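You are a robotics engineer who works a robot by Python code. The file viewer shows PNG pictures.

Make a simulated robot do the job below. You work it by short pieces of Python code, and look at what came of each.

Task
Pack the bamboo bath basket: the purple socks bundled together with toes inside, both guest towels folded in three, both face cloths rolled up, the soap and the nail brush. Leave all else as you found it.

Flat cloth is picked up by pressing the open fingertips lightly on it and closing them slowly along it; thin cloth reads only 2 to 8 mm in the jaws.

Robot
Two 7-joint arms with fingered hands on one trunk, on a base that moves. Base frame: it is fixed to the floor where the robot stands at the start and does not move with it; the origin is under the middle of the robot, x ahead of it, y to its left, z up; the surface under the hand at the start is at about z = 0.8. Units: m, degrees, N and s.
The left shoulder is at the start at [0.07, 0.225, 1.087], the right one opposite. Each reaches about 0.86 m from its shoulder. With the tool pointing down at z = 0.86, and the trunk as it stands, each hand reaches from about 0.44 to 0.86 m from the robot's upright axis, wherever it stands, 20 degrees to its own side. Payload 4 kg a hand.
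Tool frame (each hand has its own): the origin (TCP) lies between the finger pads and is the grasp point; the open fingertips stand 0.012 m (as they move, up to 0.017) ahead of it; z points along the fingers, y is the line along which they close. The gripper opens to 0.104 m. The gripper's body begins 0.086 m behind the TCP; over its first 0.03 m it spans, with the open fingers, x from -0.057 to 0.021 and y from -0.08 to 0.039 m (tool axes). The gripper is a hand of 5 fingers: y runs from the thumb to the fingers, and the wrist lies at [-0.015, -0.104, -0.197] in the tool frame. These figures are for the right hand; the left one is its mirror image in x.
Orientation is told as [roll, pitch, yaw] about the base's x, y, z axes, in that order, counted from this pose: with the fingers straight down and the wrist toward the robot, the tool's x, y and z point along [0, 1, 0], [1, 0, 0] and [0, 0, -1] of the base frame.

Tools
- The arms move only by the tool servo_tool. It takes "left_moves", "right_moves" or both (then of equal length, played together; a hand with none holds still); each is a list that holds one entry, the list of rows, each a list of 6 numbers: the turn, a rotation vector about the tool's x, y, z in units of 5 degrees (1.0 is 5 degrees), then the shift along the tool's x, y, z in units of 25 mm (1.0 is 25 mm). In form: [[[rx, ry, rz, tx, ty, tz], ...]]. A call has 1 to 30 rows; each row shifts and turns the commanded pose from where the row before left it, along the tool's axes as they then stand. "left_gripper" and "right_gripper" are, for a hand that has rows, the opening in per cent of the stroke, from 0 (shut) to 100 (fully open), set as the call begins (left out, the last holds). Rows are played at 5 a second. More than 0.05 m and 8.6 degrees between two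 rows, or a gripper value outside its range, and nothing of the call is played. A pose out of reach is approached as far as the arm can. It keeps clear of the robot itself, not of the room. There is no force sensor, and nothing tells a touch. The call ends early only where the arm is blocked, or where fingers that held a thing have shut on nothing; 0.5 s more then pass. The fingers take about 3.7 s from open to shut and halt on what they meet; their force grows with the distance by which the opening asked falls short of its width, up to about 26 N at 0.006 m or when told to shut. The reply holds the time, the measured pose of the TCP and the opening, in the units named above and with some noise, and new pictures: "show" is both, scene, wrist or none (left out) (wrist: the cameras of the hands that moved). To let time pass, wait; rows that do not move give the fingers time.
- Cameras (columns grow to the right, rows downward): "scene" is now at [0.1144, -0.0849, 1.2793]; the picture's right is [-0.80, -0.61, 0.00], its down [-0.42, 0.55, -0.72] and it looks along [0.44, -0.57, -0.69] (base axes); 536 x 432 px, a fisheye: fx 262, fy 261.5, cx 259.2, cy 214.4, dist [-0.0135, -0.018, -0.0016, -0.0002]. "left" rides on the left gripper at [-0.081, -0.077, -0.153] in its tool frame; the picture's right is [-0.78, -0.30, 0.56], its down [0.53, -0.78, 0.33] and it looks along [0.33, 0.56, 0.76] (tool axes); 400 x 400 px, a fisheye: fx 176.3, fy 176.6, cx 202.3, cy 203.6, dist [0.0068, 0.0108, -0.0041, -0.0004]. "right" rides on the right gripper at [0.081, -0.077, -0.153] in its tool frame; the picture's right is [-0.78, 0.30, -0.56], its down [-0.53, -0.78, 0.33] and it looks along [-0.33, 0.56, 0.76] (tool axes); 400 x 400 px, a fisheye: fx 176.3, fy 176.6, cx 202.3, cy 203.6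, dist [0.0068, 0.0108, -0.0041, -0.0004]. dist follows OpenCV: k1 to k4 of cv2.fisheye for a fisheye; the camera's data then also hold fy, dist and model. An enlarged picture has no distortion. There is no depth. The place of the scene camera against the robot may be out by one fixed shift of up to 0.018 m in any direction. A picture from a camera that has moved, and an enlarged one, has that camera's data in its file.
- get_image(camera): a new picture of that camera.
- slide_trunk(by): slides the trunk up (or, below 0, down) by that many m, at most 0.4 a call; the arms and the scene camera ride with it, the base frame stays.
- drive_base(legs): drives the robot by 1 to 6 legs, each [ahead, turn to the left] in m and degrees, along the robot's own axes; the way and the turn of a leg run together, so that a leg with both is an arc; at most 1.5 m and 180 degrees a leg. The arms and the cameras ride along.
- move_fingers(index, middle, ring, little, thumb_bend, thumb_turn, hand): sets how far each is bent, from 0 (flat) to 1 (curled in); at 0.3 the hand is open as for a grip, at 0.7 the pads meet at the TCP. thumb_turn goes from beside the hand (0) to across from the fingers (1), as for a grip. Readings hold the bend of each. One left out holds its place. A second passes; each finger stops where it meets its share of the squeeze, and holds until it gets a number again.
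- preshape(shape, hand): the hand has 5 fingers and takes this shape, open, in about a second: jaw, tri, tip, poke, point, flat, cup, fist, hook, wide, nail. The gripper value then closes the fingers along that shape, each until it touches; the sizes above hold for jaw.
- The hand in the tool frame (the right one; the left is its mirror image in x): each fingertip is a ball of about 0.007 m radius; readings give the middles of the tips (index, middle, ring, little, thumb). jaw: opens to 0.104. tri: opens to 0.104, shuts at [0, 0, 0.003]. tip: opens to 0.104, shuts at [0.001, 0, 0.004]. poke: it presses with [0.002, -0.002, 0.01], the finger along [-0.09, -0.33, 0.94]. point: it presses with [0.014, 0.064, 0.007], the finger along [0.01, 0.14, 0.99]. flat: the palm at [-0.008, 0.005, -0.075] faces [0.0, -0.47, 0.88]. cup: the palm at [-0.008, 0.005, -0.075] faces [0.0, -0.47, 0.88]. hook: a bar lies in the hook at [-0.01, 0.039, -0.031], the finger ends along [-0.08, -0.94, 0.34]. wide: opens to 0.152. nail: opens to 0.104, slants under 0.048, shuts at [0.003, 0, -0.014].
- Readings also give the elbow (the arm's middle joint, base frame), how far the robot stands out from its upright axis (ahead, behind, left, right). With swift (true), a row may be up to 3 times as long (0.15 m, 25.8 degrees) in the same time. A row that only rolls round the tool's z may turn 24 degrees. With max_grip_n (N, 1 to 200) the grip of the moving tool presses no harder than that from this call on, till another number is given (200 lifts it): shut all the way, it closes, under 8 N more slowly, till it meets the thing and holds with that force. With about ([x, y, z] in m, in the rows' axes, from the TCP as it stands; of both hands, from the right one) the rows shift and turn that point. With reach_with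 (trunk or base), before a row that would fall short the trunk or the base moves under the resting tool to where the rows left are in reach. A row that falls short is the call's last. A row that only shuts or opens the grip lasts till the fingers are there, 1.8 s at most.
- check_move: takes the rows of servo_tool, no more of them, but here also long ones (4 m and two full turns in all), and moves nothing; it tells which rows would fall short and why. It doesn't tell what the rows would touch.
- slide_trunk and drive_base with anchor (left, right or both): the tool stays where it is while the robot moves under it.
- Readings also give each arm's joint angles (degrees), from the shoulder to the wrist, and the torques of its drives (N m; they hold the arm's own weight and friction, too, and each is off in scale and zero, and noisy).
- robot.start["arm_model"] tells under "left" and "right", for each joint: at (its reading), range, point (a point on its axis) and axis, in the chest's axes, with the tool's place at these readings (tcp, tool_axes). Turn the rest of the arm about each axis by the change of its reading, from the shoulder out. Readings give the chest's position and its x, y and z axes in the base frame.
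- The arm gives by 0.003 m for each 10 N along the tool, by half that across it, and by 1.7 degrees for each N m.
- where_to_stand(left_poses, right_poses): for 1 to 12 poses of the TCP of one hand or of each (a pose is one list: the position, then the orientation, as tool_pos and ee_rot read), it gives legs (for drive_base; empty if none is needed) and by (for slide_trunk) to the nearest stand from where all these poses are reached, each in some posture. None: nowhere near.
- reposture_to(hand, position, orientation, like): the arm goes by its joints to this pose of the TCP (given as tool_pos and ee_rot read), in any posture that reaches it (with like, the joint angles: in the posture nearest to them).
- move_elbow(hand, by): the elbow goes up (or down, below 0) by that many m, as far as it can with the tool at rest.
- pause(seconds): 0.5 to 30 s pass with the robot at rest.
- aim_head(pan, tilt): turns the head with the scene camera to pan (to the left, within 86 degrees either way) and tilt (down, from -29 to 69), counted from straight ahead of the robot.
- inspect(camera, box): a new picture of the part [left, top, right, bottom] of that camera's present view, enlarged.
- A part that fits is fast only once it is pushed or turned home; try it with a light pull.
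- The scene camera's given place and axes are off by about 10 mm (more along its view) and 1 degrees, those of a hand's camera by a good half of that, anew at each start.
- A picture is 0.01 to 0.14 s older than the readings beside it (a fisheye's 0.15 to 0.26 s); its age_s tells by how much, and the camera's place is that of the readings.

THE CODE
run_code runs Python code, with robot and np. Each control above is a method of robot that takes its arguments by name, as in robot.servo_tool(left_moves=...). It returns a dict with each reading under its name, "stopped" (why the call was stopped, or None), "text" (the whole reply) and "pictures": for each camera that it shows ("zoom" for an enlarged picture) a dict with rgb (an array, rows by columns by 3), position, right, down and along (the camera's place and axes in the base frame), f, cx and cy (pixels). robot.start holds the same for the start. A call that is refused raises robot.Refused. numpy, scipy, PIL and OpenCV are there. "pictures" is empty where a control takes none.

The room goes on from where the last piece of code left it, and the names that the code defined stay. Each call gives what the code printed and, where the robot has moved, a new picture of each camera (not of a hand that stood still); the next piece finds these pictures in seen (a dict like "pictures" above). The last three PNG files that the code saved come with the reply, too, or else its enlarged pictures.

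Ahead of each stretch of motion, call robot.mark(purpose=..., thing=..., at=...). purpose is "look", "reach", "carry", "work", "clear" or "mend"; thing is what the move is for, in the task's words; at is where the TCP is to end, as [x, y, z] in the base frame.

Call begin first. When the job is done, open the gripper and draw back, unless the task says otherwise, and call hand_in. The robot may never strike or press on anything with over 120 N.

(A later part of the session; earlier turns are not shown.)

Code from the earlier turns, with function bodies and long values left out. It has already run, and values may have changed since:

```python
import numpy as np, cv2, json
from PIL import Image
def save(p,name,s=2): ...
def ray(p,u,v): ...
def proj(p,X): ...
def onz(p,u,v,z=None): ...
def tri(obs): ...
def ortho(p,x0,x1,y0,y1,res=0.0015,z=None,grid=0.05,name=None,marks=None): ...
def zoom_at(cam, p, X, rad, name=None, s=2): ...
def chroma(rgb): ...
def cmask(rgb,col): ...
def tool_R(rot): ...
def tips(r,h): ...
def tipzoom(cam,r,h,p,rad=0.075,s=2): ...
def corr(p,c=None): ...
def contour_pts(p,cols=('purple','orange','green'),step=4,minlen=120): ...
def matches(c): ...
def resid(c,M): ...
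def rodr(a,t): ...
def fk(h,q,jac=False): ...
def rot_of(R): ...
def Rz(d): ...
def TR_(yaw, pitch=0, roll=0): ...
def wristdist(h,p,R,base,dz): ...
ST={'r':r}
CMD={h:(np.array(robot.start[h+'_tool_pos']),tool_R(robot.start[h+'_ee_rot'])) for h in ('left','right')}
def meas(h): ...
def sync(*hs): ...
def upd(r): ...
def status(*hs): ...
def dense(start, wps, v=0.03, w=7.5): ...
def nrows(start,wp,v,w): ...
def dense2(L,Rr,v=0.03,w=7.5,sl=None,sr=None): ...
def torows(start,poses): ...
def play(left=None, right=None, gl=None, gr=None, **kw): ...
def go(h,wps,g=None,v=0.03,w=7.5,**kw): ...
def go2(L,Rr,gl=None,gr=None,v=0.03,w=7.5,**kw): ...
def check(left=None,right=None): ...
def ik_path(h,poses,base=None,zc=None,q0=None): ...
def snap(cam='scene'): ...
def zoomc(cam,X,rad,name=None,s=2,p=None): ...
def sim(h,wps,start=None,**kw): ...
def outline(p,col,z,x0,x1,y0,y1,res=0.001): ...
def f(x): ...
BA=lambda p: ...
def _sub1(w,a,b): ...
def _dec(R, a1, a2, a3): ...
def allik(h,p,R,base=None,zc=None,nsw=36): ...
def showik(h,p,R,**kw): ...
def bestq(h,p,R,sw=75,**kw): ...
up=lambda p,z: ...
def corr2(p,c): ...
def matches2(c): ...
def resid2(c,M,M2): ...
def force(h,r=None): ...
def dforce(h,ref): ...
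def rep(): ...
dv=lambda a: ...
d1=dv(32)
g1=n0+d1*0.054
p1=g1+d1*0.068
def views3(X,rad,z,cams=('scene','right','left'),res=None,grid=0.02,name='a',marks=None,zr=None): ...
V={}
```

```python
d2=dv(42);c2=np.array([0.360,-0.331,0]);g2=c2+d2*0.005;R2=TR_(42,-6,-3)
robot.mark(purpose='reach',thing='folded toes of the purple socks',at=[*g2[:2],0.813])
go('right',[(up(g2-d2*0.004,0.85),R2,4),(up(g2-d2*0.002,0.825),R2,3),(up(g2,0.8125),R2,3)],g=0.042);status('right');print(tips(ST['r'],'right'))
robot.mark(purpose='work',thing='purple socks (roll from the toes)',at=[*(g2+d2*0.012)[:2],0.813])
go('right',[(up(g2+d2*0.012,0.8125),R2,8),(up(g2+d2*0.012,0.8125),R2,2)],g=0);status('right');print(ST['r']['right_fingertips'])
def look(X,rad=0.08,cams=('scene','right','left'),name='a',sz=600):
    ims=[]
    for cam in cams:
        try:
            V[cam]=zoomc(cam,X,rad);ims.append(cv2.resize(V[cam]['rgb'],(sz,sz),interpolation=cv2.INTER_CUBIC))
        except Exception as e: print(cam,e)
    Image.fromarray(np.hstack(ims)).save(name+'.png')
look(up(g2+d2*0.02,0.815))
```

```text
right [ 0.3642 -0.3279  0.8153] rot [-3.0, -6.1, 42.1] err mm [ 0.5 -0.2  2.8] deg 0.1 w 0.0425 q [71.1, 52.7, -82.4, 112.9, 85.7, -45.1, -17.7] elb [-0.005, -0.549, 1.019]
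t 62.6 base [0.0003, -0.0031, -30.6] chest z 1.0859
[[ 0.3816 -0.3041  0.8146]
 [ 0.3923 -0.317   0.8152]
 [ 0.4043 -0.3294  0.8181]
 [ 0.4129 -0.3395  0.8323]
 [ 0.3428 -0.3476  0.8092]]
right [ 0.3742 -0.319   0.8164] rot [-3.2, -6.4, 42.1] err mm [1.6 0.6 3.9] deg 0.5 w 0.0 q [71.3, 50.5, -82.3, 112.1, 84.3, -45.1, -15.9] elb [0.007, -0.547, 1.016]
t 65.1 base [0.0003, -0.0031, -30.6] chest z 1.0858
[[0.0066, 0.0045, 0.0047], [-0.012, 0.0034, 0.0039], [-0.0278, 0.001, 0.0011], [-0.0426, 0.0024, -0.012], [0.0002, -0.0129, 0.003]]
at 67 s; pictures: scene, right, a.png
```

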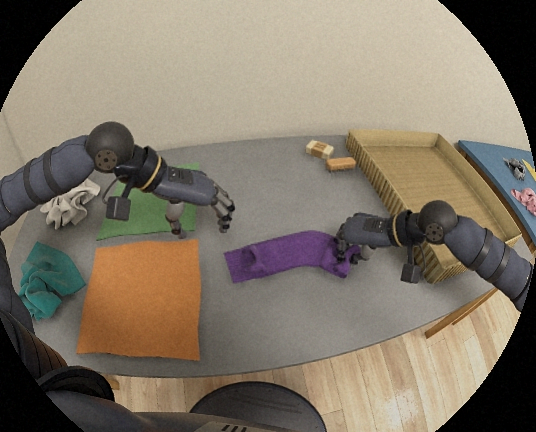

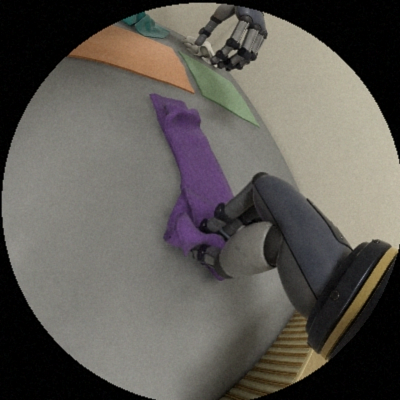

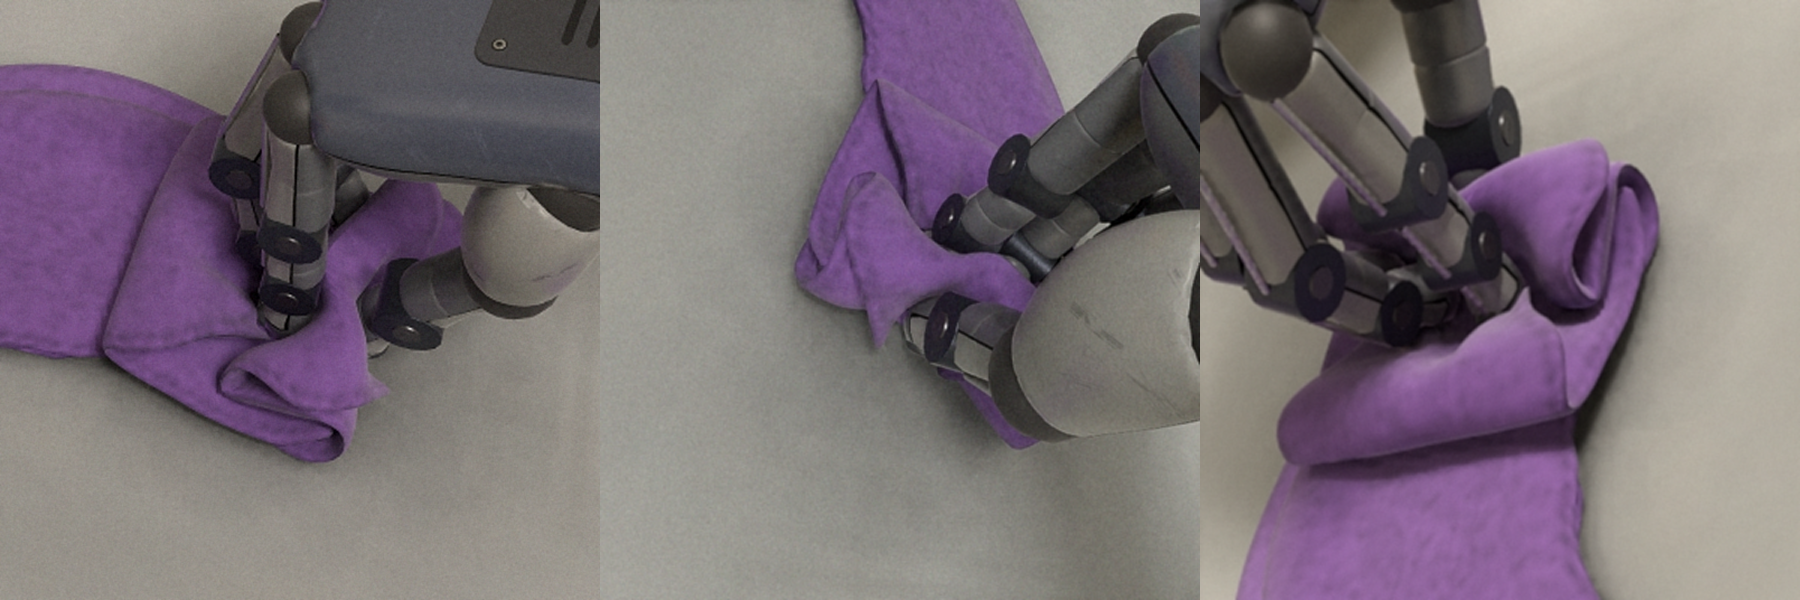

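```python
p0=up(g2+d2*0.012,0);d3=dv(54)
robot.mark(purpose='work',thing='purple socks (roll from the toes)',at=[*(p0+d3*0.07)[:2],0.83])
go('right',[(up(p0+d3*0.008,0.84),TR_(44,4,-3),3),(up(p0+d3*0.03,0.856),TR_(50,18,-3),3),(up(p0+d3*0.056,0.85),TR_(56,32,-3),3),(up(p0+d3*0.07,0.829),TR_(60,42,-3),3)]);status('right')
look(up(p0+d3*0.05,0.82))
```

```text
right [ 0.4145 -0.2627  0.8293] rot [-3.2, 41.9, 59.7] err mm [0.7 0.3 0.3] deg 0.2 w 0.0 q [89.5, 8.7, -96.3, 84.5, 86.5, -87.6, -16.2] elb [0.214, -0.423, 1.081]
t 69.5 base [0.0004, -0.0031, -30.6] chest z 1.086
at 72 s; pictures: scene, right, a.png
```

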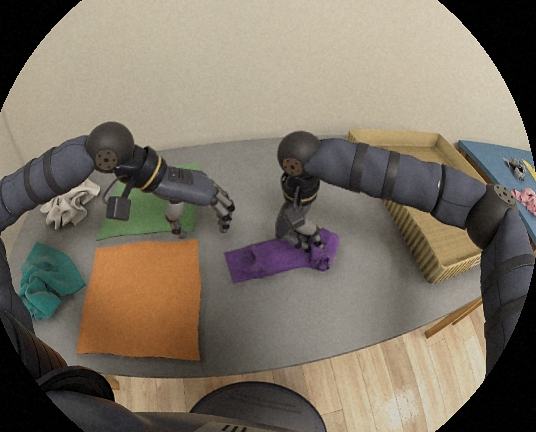

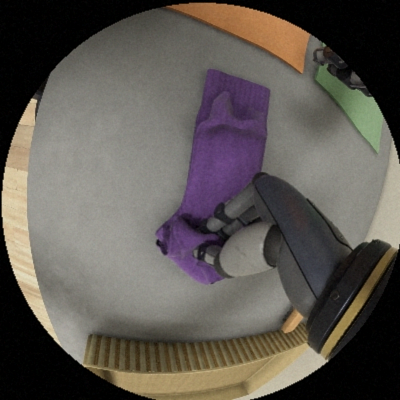

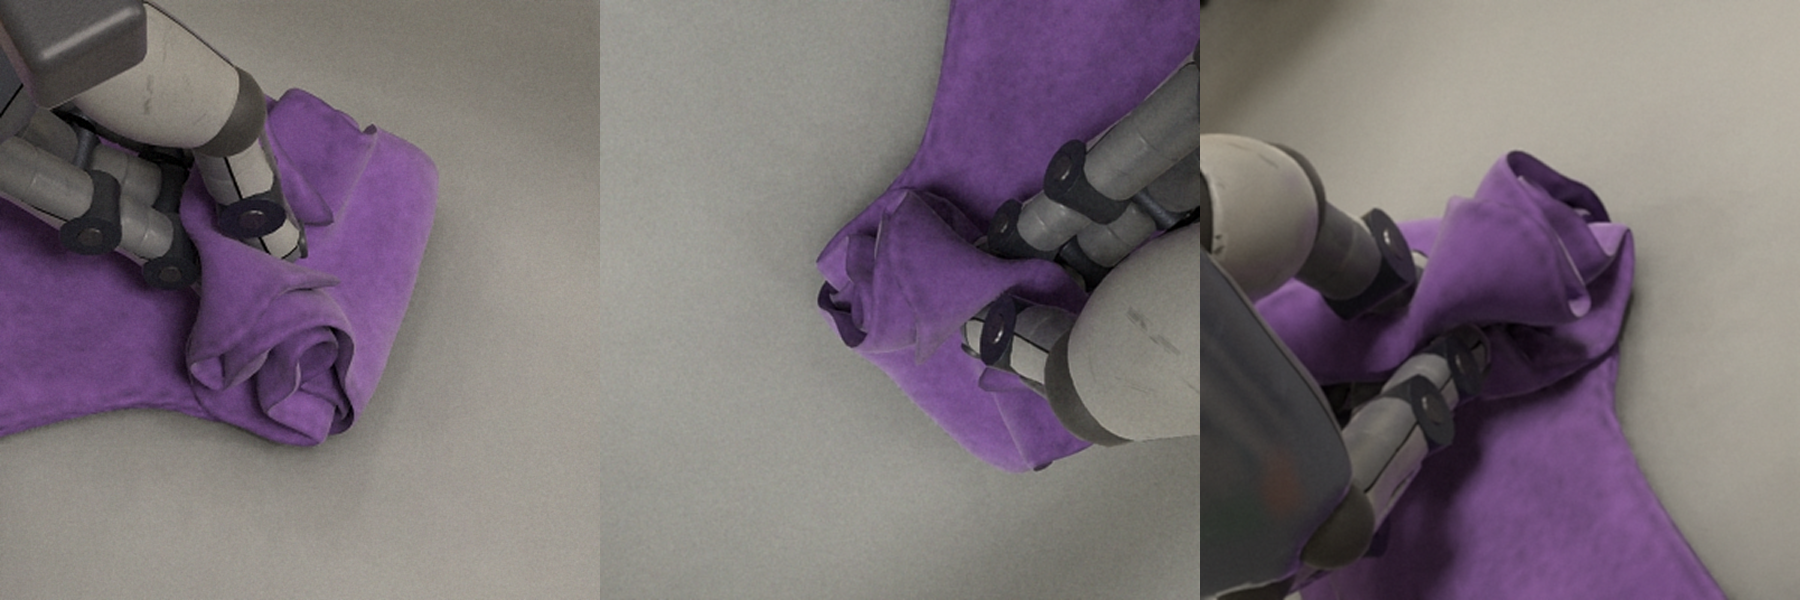

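```python
d4=dv(68);p1=p0+d3*0.07+d4*0.018
go('right',[(up(p1,0.826),TR_(64,44,-3),3)])
go('right',[(up(p1+d4*0.016,0.836),TR_(66,36,-3),5),(up(p1+d4*0.024,0.85),TR_(68,26,-3),2),(up(p1+d4*0.015,0.878),TR_(70,10,-3),3),(up(p1-d4*0.01,0.885),TR_(70,-5,-3),2)],g=0.042);status('right')
look(up(p1-d4*0.01,0.82));views3(p1,0.1,0.815,name='b')
```

```text
right [ 0.4172 -0.2559  0.8858] rot [-3.3, -5.0, 70.2] err mm [ 0.4 -0.3  0.8] deg 0.3 w 0.0433 q [76.6, 32.5, -73.9, 96.4, 104.9, -65.7, -43.7] elb [0.107, -0.511, 1.024]
t 76.3 base [0.0004, -0.0031, -30.6] chest z 1.0859
at 76 s; pictures: scene, right, a.png, b.png
```

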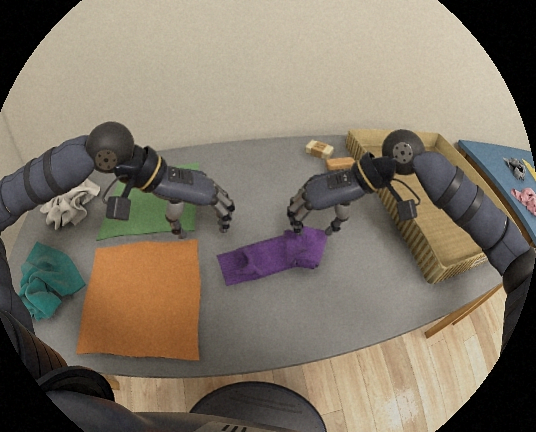

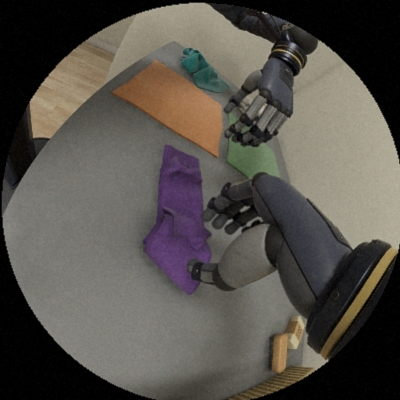

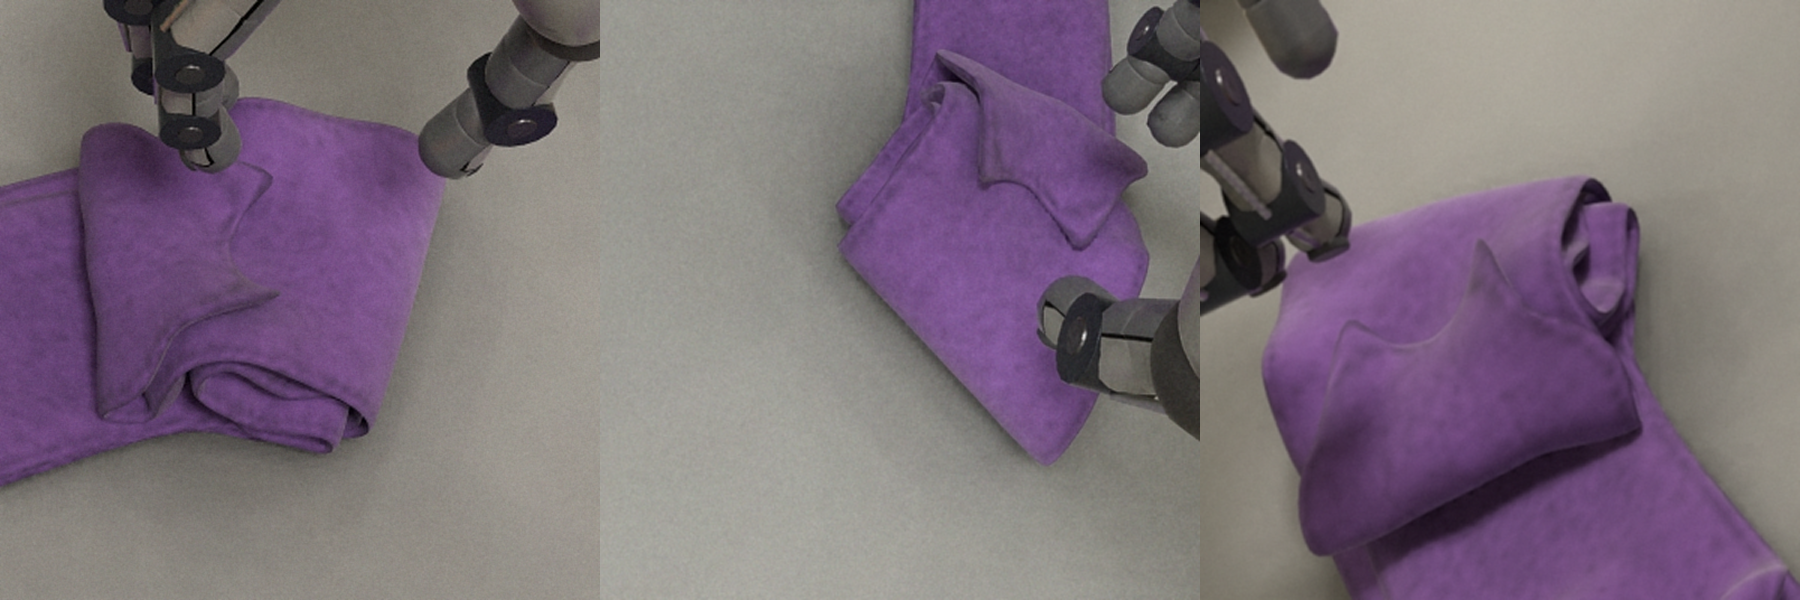

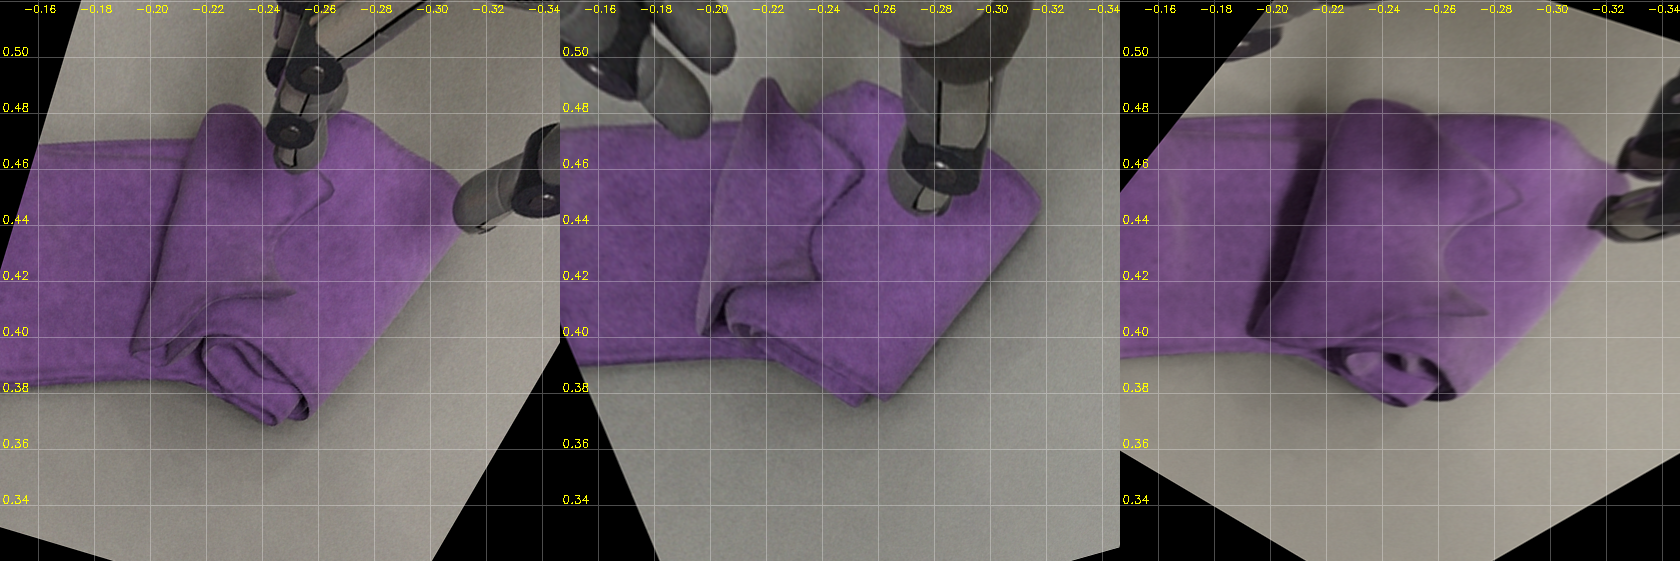

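```python
d2=dv(55);c2=np.array([0.415,-0.288,0]);g2=c2+d2*0.004;R2=TR_(56,-8,-3)
robot.mark(purpose='reach',thing='roll of the purple socks',at=[*g2[:2],0.813])
go('right',[(up(g2-d2*0.002,0.848),R2,3),(up(g2,0.825),R2,2),(up(g2,0.8135),R2,3)],g=0.036);status('right');print(tips(ST['r'],'right'))
robot.mark(purpose='work',thing='purple socks (roll)',at=[*(g2+d2*0.01)[:2],0.813])
go('right',[(up(g2+d2*0.010,0.8135),R2,7),(up(g2+d2*0.010,0.8135),R2,1)],g=0);status('right');print(ST['r']['right_fingertips'])
p0=up(g2+d2*0.010,0);d3=dv(80)
wps=[(up(p0+d3*0.008,0.842),TR_(60,2,-3),3),(up(p0+d3*0.035,0.864),TR_(68,16,-3),3),(up(p0+d3*0.068,0.86),TR_(78,30,-3),3),(up(p0+d3*0.09,0.836),TR_(85,42,-3),3)]
check(None,wps)
look(up(g2+d2*0.02,0.815))
```

```text
right [ 0.4185 -0.2844  0.8187] rot [-3.2, -8.4, 56.4] err mm [1.2 0.3 5.2] deg 0.6 w 0.0363 q [67.7, 38.7, -75.3, 99.3, 95.7, -52.7, -37.1] elb [0.065, -0.522, 0.988]
t 78.3 base [0.0004, -0.0031, -30.6] chest z 1.086
[[ 0.4272 -0.2617  0.8191]
 [ 0.441  -0.2711  0.8193]
 [ 0.4551 -0.2778  0.8242]
 [ 0.4674 -0.2867  0.8364]
 [ 0.4042 -0.3056  0.8129]]
right [ 0.4235 -0.2766  0.8204] rot [-3.3, -8.4, 56.4] err mm [ 0.5 -0.1  6.9] deg 0.6 w 0.0 q [68.8, 37.5, -76.6, 98.9, 95.4, -51.9, -36.0] elb [0.072, -0.52, 0.991]
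t 80.4 base [0.0003, -0.0031, -30.6] chest z 1.086
[[0.0064, 0.014, 0.0038], [-0.0112, 0.0118, 0.004], [-0.0282, 0.0032, 0.0013], [-0.0431, 0.0039, -0.0117], [0.0004, -0.0064, 0.0044]]
every row is in reach
right fingertips at the last pose, as now bent (base frame): [[0.434, -0.18, 0.825], [0.451, -0.183, 0.827], [0.467, -0.185, 0.833], [0.482, -0.176, 0.842], [0.439, -0.192, 0.836]]
at 81 s; pictures: scene, right, a.png
```

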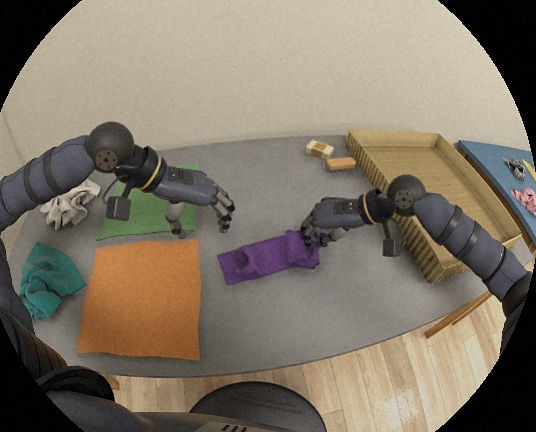

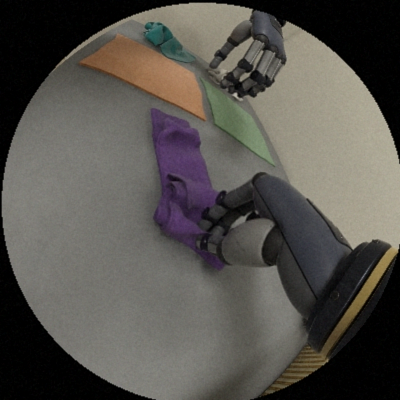

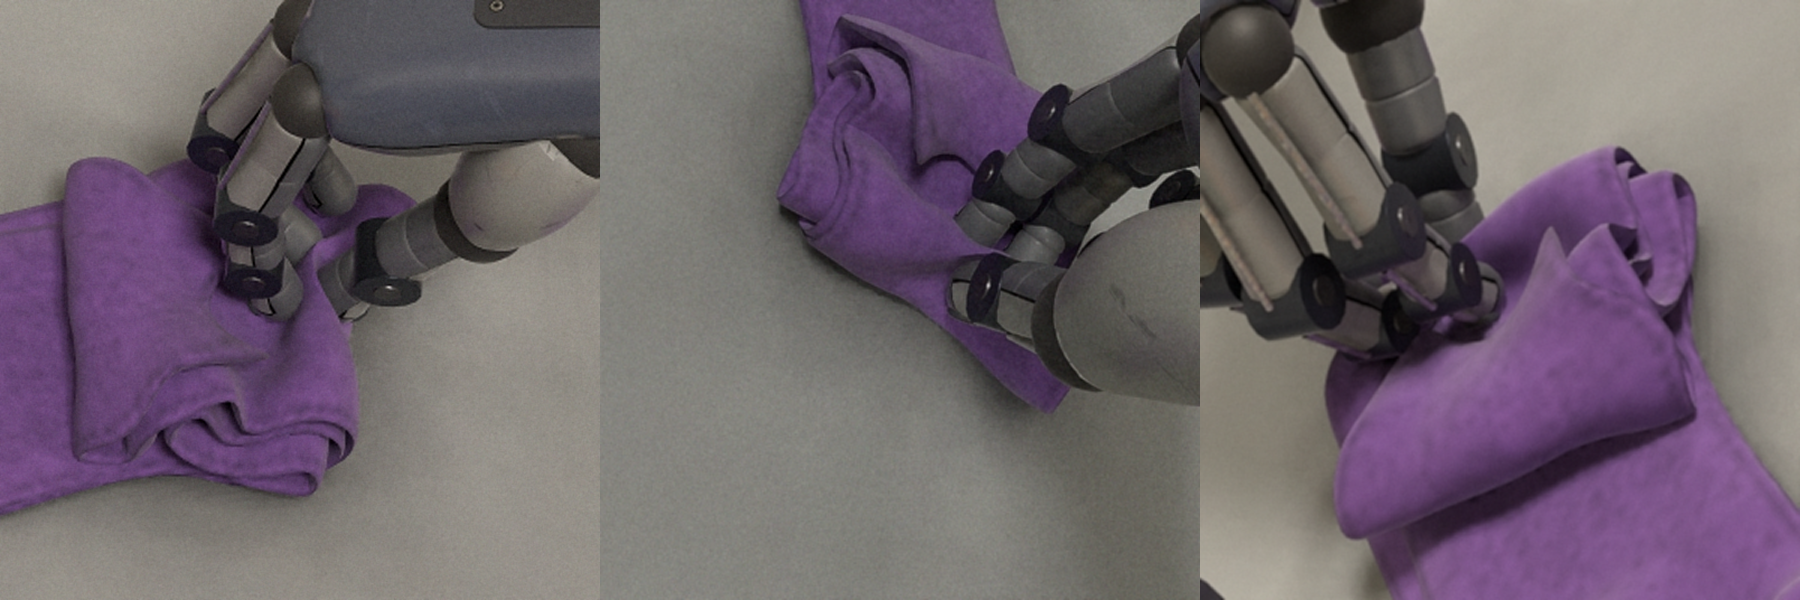

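```python
go('right',wps[:2]);status('right')
look(up(p0+d3*0.03,0.835))
```

```text
right [ 0.4294 -0.2413  0.8646] rot [-3.1, 15.9, 68.0] err mm [0.3 0.8 0.6] deg 0.1 w 0.0 q [84.4, 20.3, -83.1, 92.1, 92.4, -75.2, -29.4] elb [0.168, -0.472, 1.057]
t 82.9 base [0.0004, -0.0031, -30.6] chest z 1.0859
at 83 s; pictures: scene, right, a.png
```

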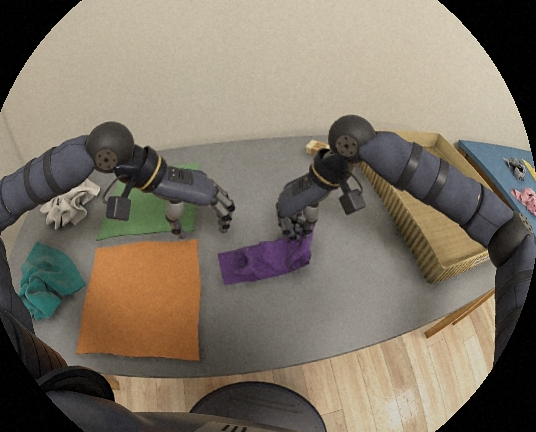

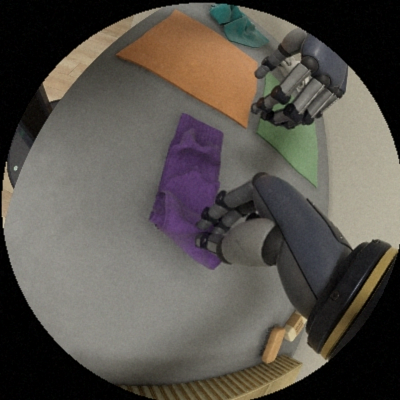

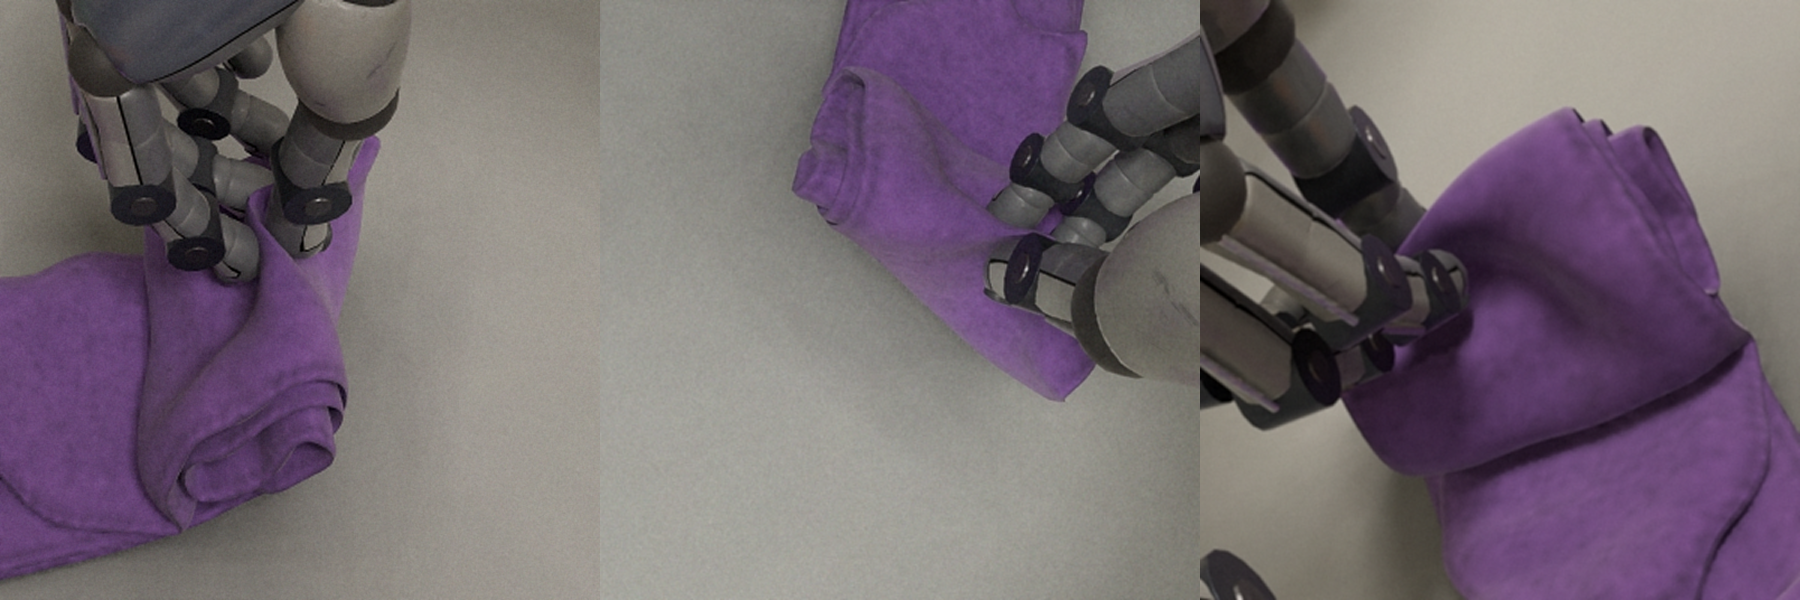

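```python
go('right',[(up(p0+d3*0.07,0.858),TR_(78,30,-3),3),(up(p0+d3*0.098,0.833),TR_(86,42,-3),4)]);status('right')
look(CMD['right'][0]-[0,0.02,0.01],name='b')
p1=up(CMD['right'][0],0);d4=dv(90)
go('right',[(up(p1+d4*0.012,0.843),TR_(86,36,-3),4),(up(p1+d4*0.016,0.857),TR_(86,26,-3),2),(up(p1+d4*0.005,0.88),TR_(86,10,-3),3),(up(p1-d4*0.03,0.885),TR_(86,-8,-3),3)],g=0.042);status('right')
look(up(p1-d4*0.01,0.82));views3(p1,0.12,0.815,name='c')
```

```text
right [ 0.4404 -0.18    0.8338] rot [-3.1, 42.1, 86.2] err mm [0.4 0.  0.8] deg 0.3 w 0.0 q [88.2, -3.4, -94.6, 80.6, 84.1, -88.2, -34.4] elb [0.248, -0.362, 1.077]
t 85.0 base [0.0004, -0.0031, -30.6] chest z 1.0884
right [ 0.4407 -0.2106  0.8858] rot [-3.4, -8.2, 86.2] err mm [ 0.7 -0.6  0.8] deg 0.5 w 0.0425 q [73.4, 20.4, -68.8, 84.0, 109.0, -75.7, -59.4] elb [0.159, -0.468, 1.003]
t 88.1 base [0.0004, -0.0031, -30.6] chest z 1.0865
at 88 s; pictures: scene, right, b.png, a.png, c.png
```

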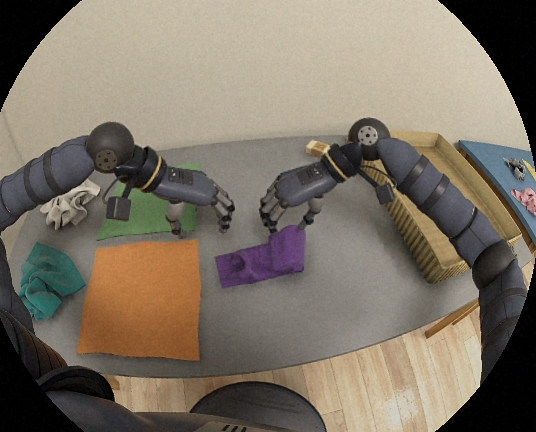

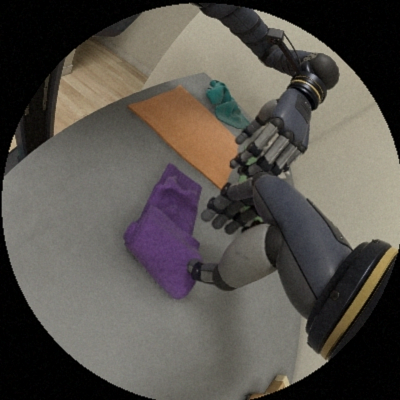

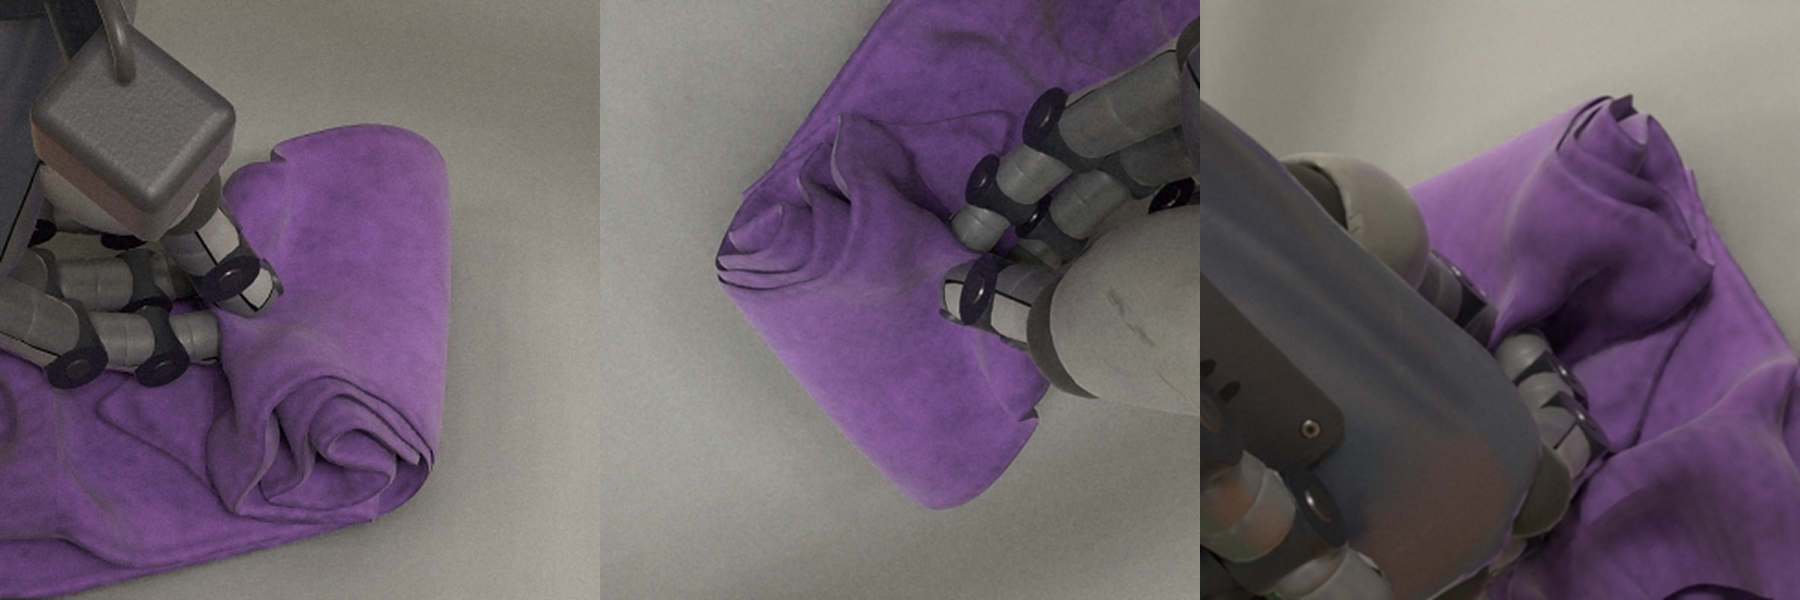

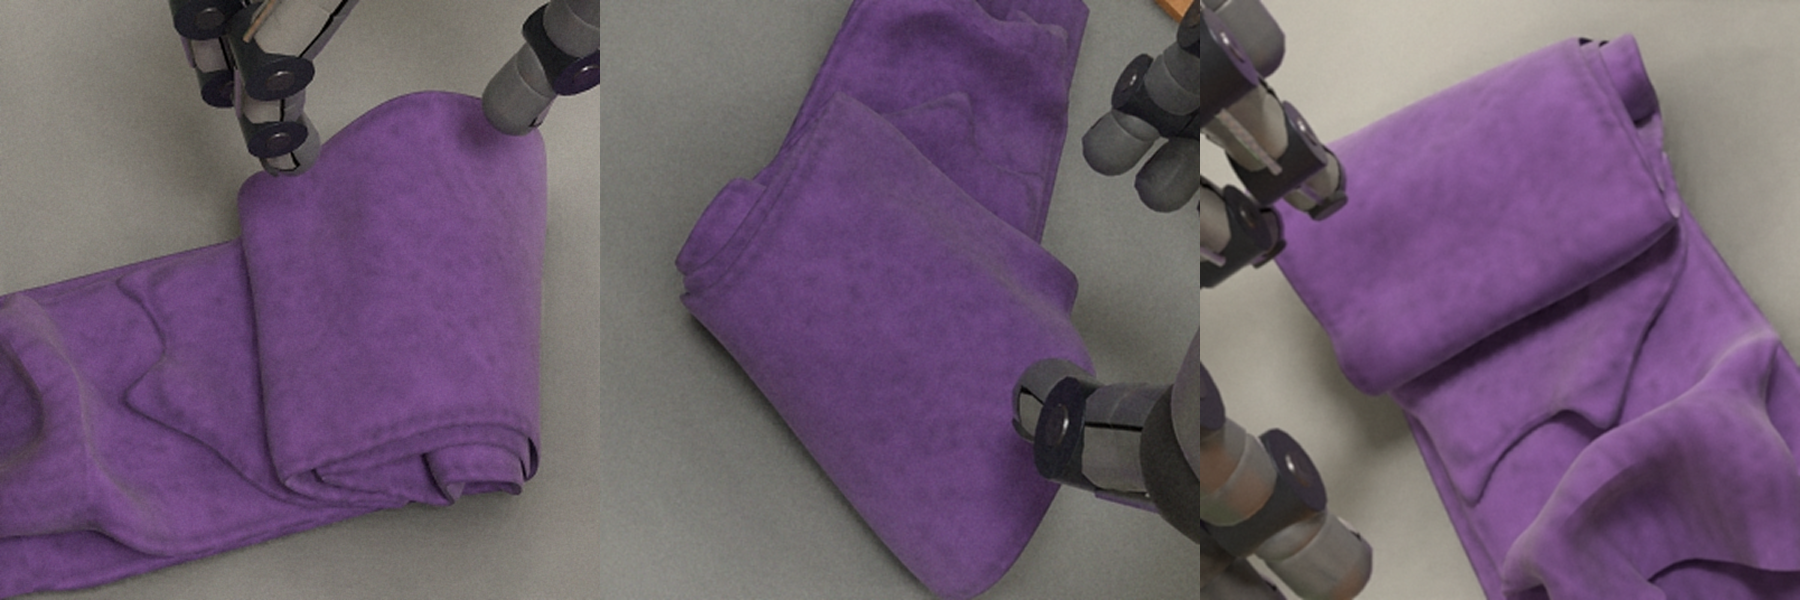

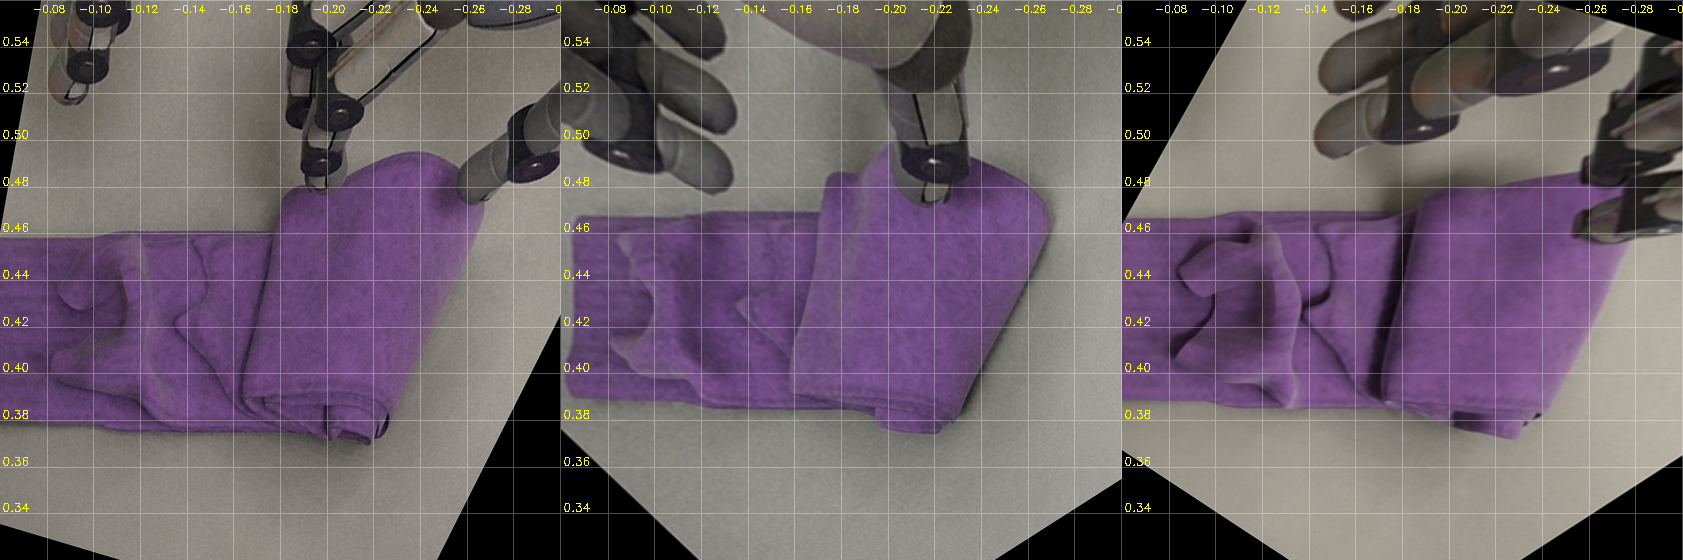

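```python
d2=dv(70);c2=np.array([0.428,-0.249,0]);g2=c2+d2*0.010;R2=TR_(71,-15,-3)
robot.mark(purpose='reach',thing='roll of the purple socks',at=[*g2[:2],0.82])
pL=np.array([0.47,0.12,0.95]);RL=TR_(-65,0,0);pL0=CMD['left'][0]
go2([(pL0*0.5+pL*0.5,TR_(-78),3),(pL0*0.2+pL*0.8,TR_(-70),2),(pL,RL,3)],[(up(g2-d2*0.003,0.856),R2,3),(up(g2,0.832),R2,2),(up(g2,0.8195),R2,3)],gr=0.042);status('right');print(tips(ST['r'],'right'))
robot.mark(purpose='work',thing='purple socks (roll)',at=[*(g2+d2*0.01)[:2],0.82])
go('right',[(up(g2+d2*0.010,0.8205),R2,8),(up(g2+d2*0.010,0.8205),R2,1)],g=0);status('right');print(ST['r']['right_fingertips'])
p0=up(g2+d2*0.010,0);d3=dv(93)
wps=[(up(p0+d3*0.008,0.848),TR_(74,-4,-3),3),(up(p0+d3*0.04,0.872),TR_(80,12,-3),3),(up(p0+d3*0.085,0.868),TR_(86,26,-3),3),(up(p0+d3*0.122,0.84),TR_(90,38,-3),4)]
check(None,wps)
look(up(g2+d2*0.02,0.815))
```

```text
right [ 0.4314 -0.2394  0.8204] rot [-3.1, -15.1, 71.3] err mm [-0.   0.2  0.9] deg 0.3 w 0.0425 q [62.1, 30.2, -68.0, 90.6, 105.4, -60.8, -56.6] elb [0.097, -0.493, 0.956]
t 90.1 base [0.0004, -0.0031, -30.6] chest z 1.0867
[[ 0.4352 -0.21    0.8234]
 [ 0.4504 -0.2165  0.8245]
 [ 0.4659 -0.2206  0.8299]
 [ 0.4786 -0.2278  0.8423]
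 [ 0.4226 -0.2657  0.81  ]]
right [ 0.4351 -0.2302  0.8228] rot [-3.1, -15.0, 71.3] err mm [0.3 0.  2.3] deg 0.3 w 0.0027 q [62.5, 29.0, -68.2, 90.6, 104.5, -60.4, -55.3] elb [0.103, -0.489, 0.956]
t 92.6 base [0.0004, -0.0031, -30.6] chest z 1.0867
[[0.0058, 0.0113, 0.0041], [-0.012, 0.0036, 0.0057], [-0.0274, -0.0001, 0.0], [-0.0427, 0.0019, -0.0115], [0.0001, -0.016, 0.0041]]
every row is in reach
right fingertips at the last pose, as now bent (base frame): [[0.421, -0.103, 0.831], [0.441, -0.106, 0.833], [0.456, -0.106, 0.839], [0.469, -0.096, 0.849], [0.428, -0.119, 0.845]]
at 96 s; pictures: scene, right, left, a.png
```

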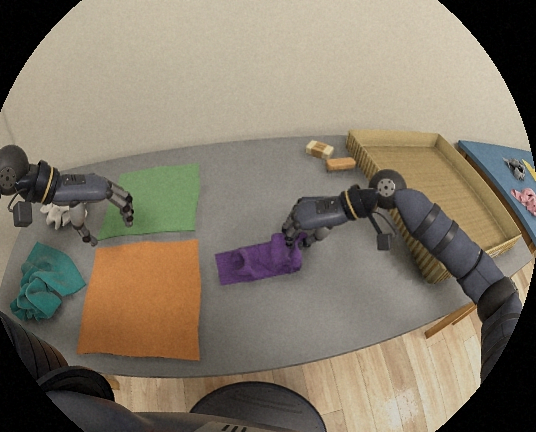

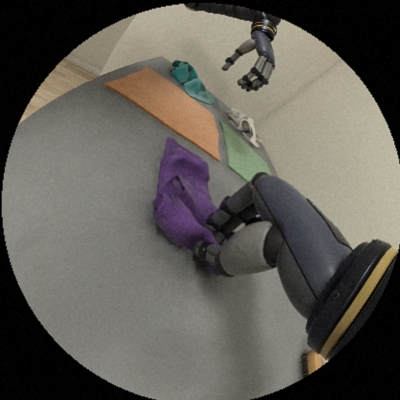

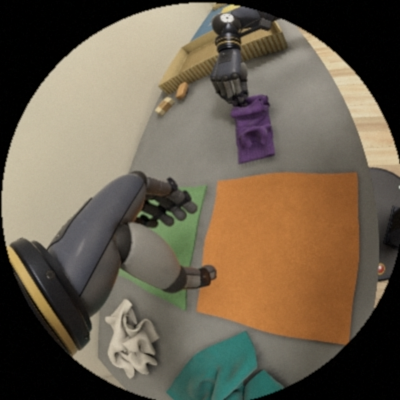

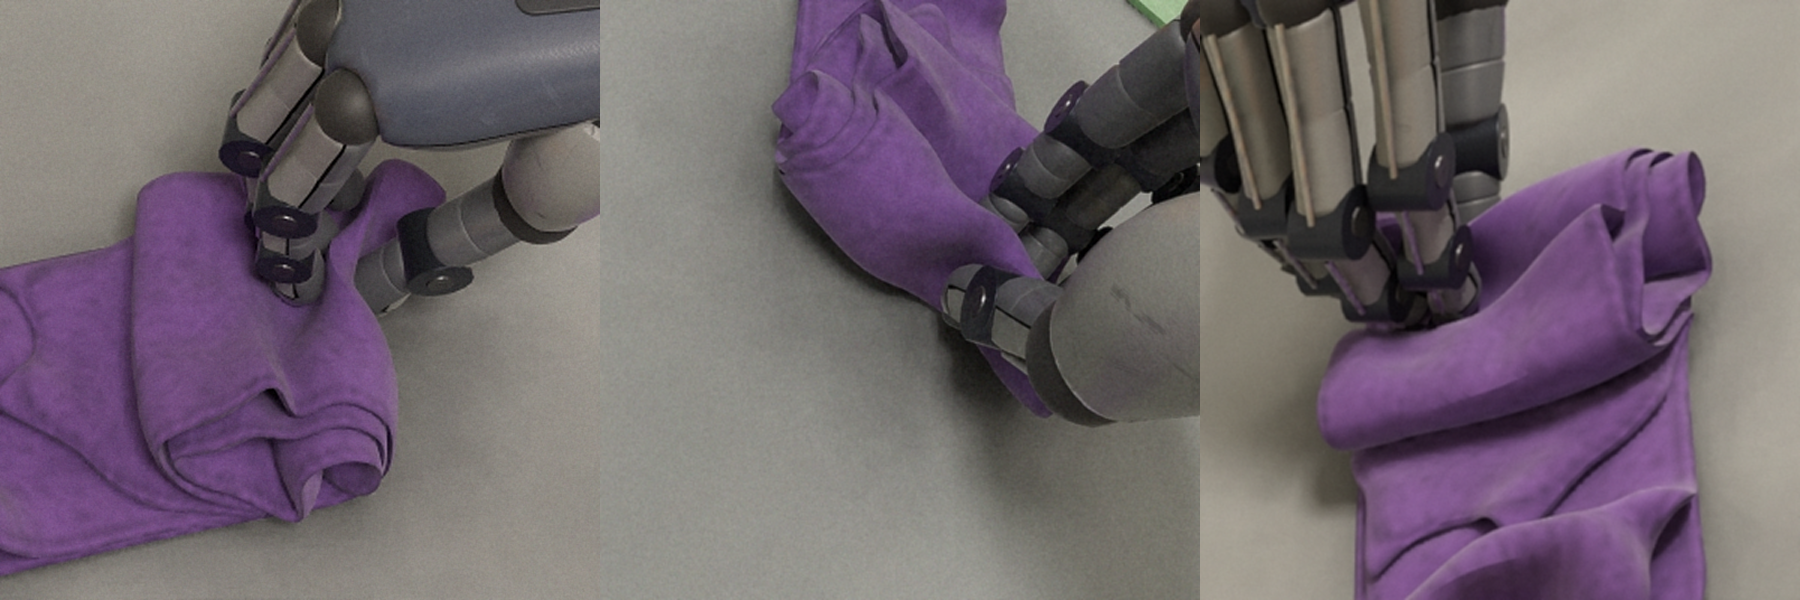

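```python
go('right',[(up(p0+d3*0.010,0.846),TR_(74,-4,-3),3),(up(p0+d3*0.042,0.866),TR_(80,12,-3),3),(up(p0+d3*0.088,0.864),TR_(86,26,-3),3),(up(p0+d3*0.126,0.838),TR_(90,38,-3),4)]);status('right')
look(CMD['right'][0]-[0,0.02,0.01],name='b')
p1=up(CMD['right'][0],0);d4=dv(90)
go('right',[(up(p1+d4*0.010,0.848),TR_(90,32,-3),4),(up(p1+d4*0.013,0.862),TR_(90,22,-3),2),(up(p1+d4*0.002,0.885),TR_(88,8,-3),3),(up(p1-d4*0.035,0.89),TR_(86,-10,-3),3)],g=0.046);status('right')
look(up(p1-d4*0.02,0.82));views3(p1,0.12,0.815,name='c')
```

```text
right [ 0.4278 -0.104   0.8384] rot [-2.8, 38.2, 90.3] err mm [-0.4  0.4  0.4] deg 0.3 w 0.0 q [87.4, -10.5, -92.4, 80.4, 85.3, -87.6, -31.5] elb [0.262, -0.324, 1.072]
t 101.7 base [0.0004, -0.0031, -30.6] chest z 1.087
right [ 0.4286 -0.1397  0.8906] rot [-3.0, -10.2, 86.0] err mm [ 0.4 -0.3  0.6] deg 0.2 w 0.046 q [72.2, 16.1, -69.7, 90.3, 105.5, -70.3, -50.0] elb [0.175, -0.45, 0.995]
t 106.8 base [0.0004, -0.0031, -30.6] chest z 1.0864
at 107 s; pictures: scene, right, b.png, a.png, c.png
```

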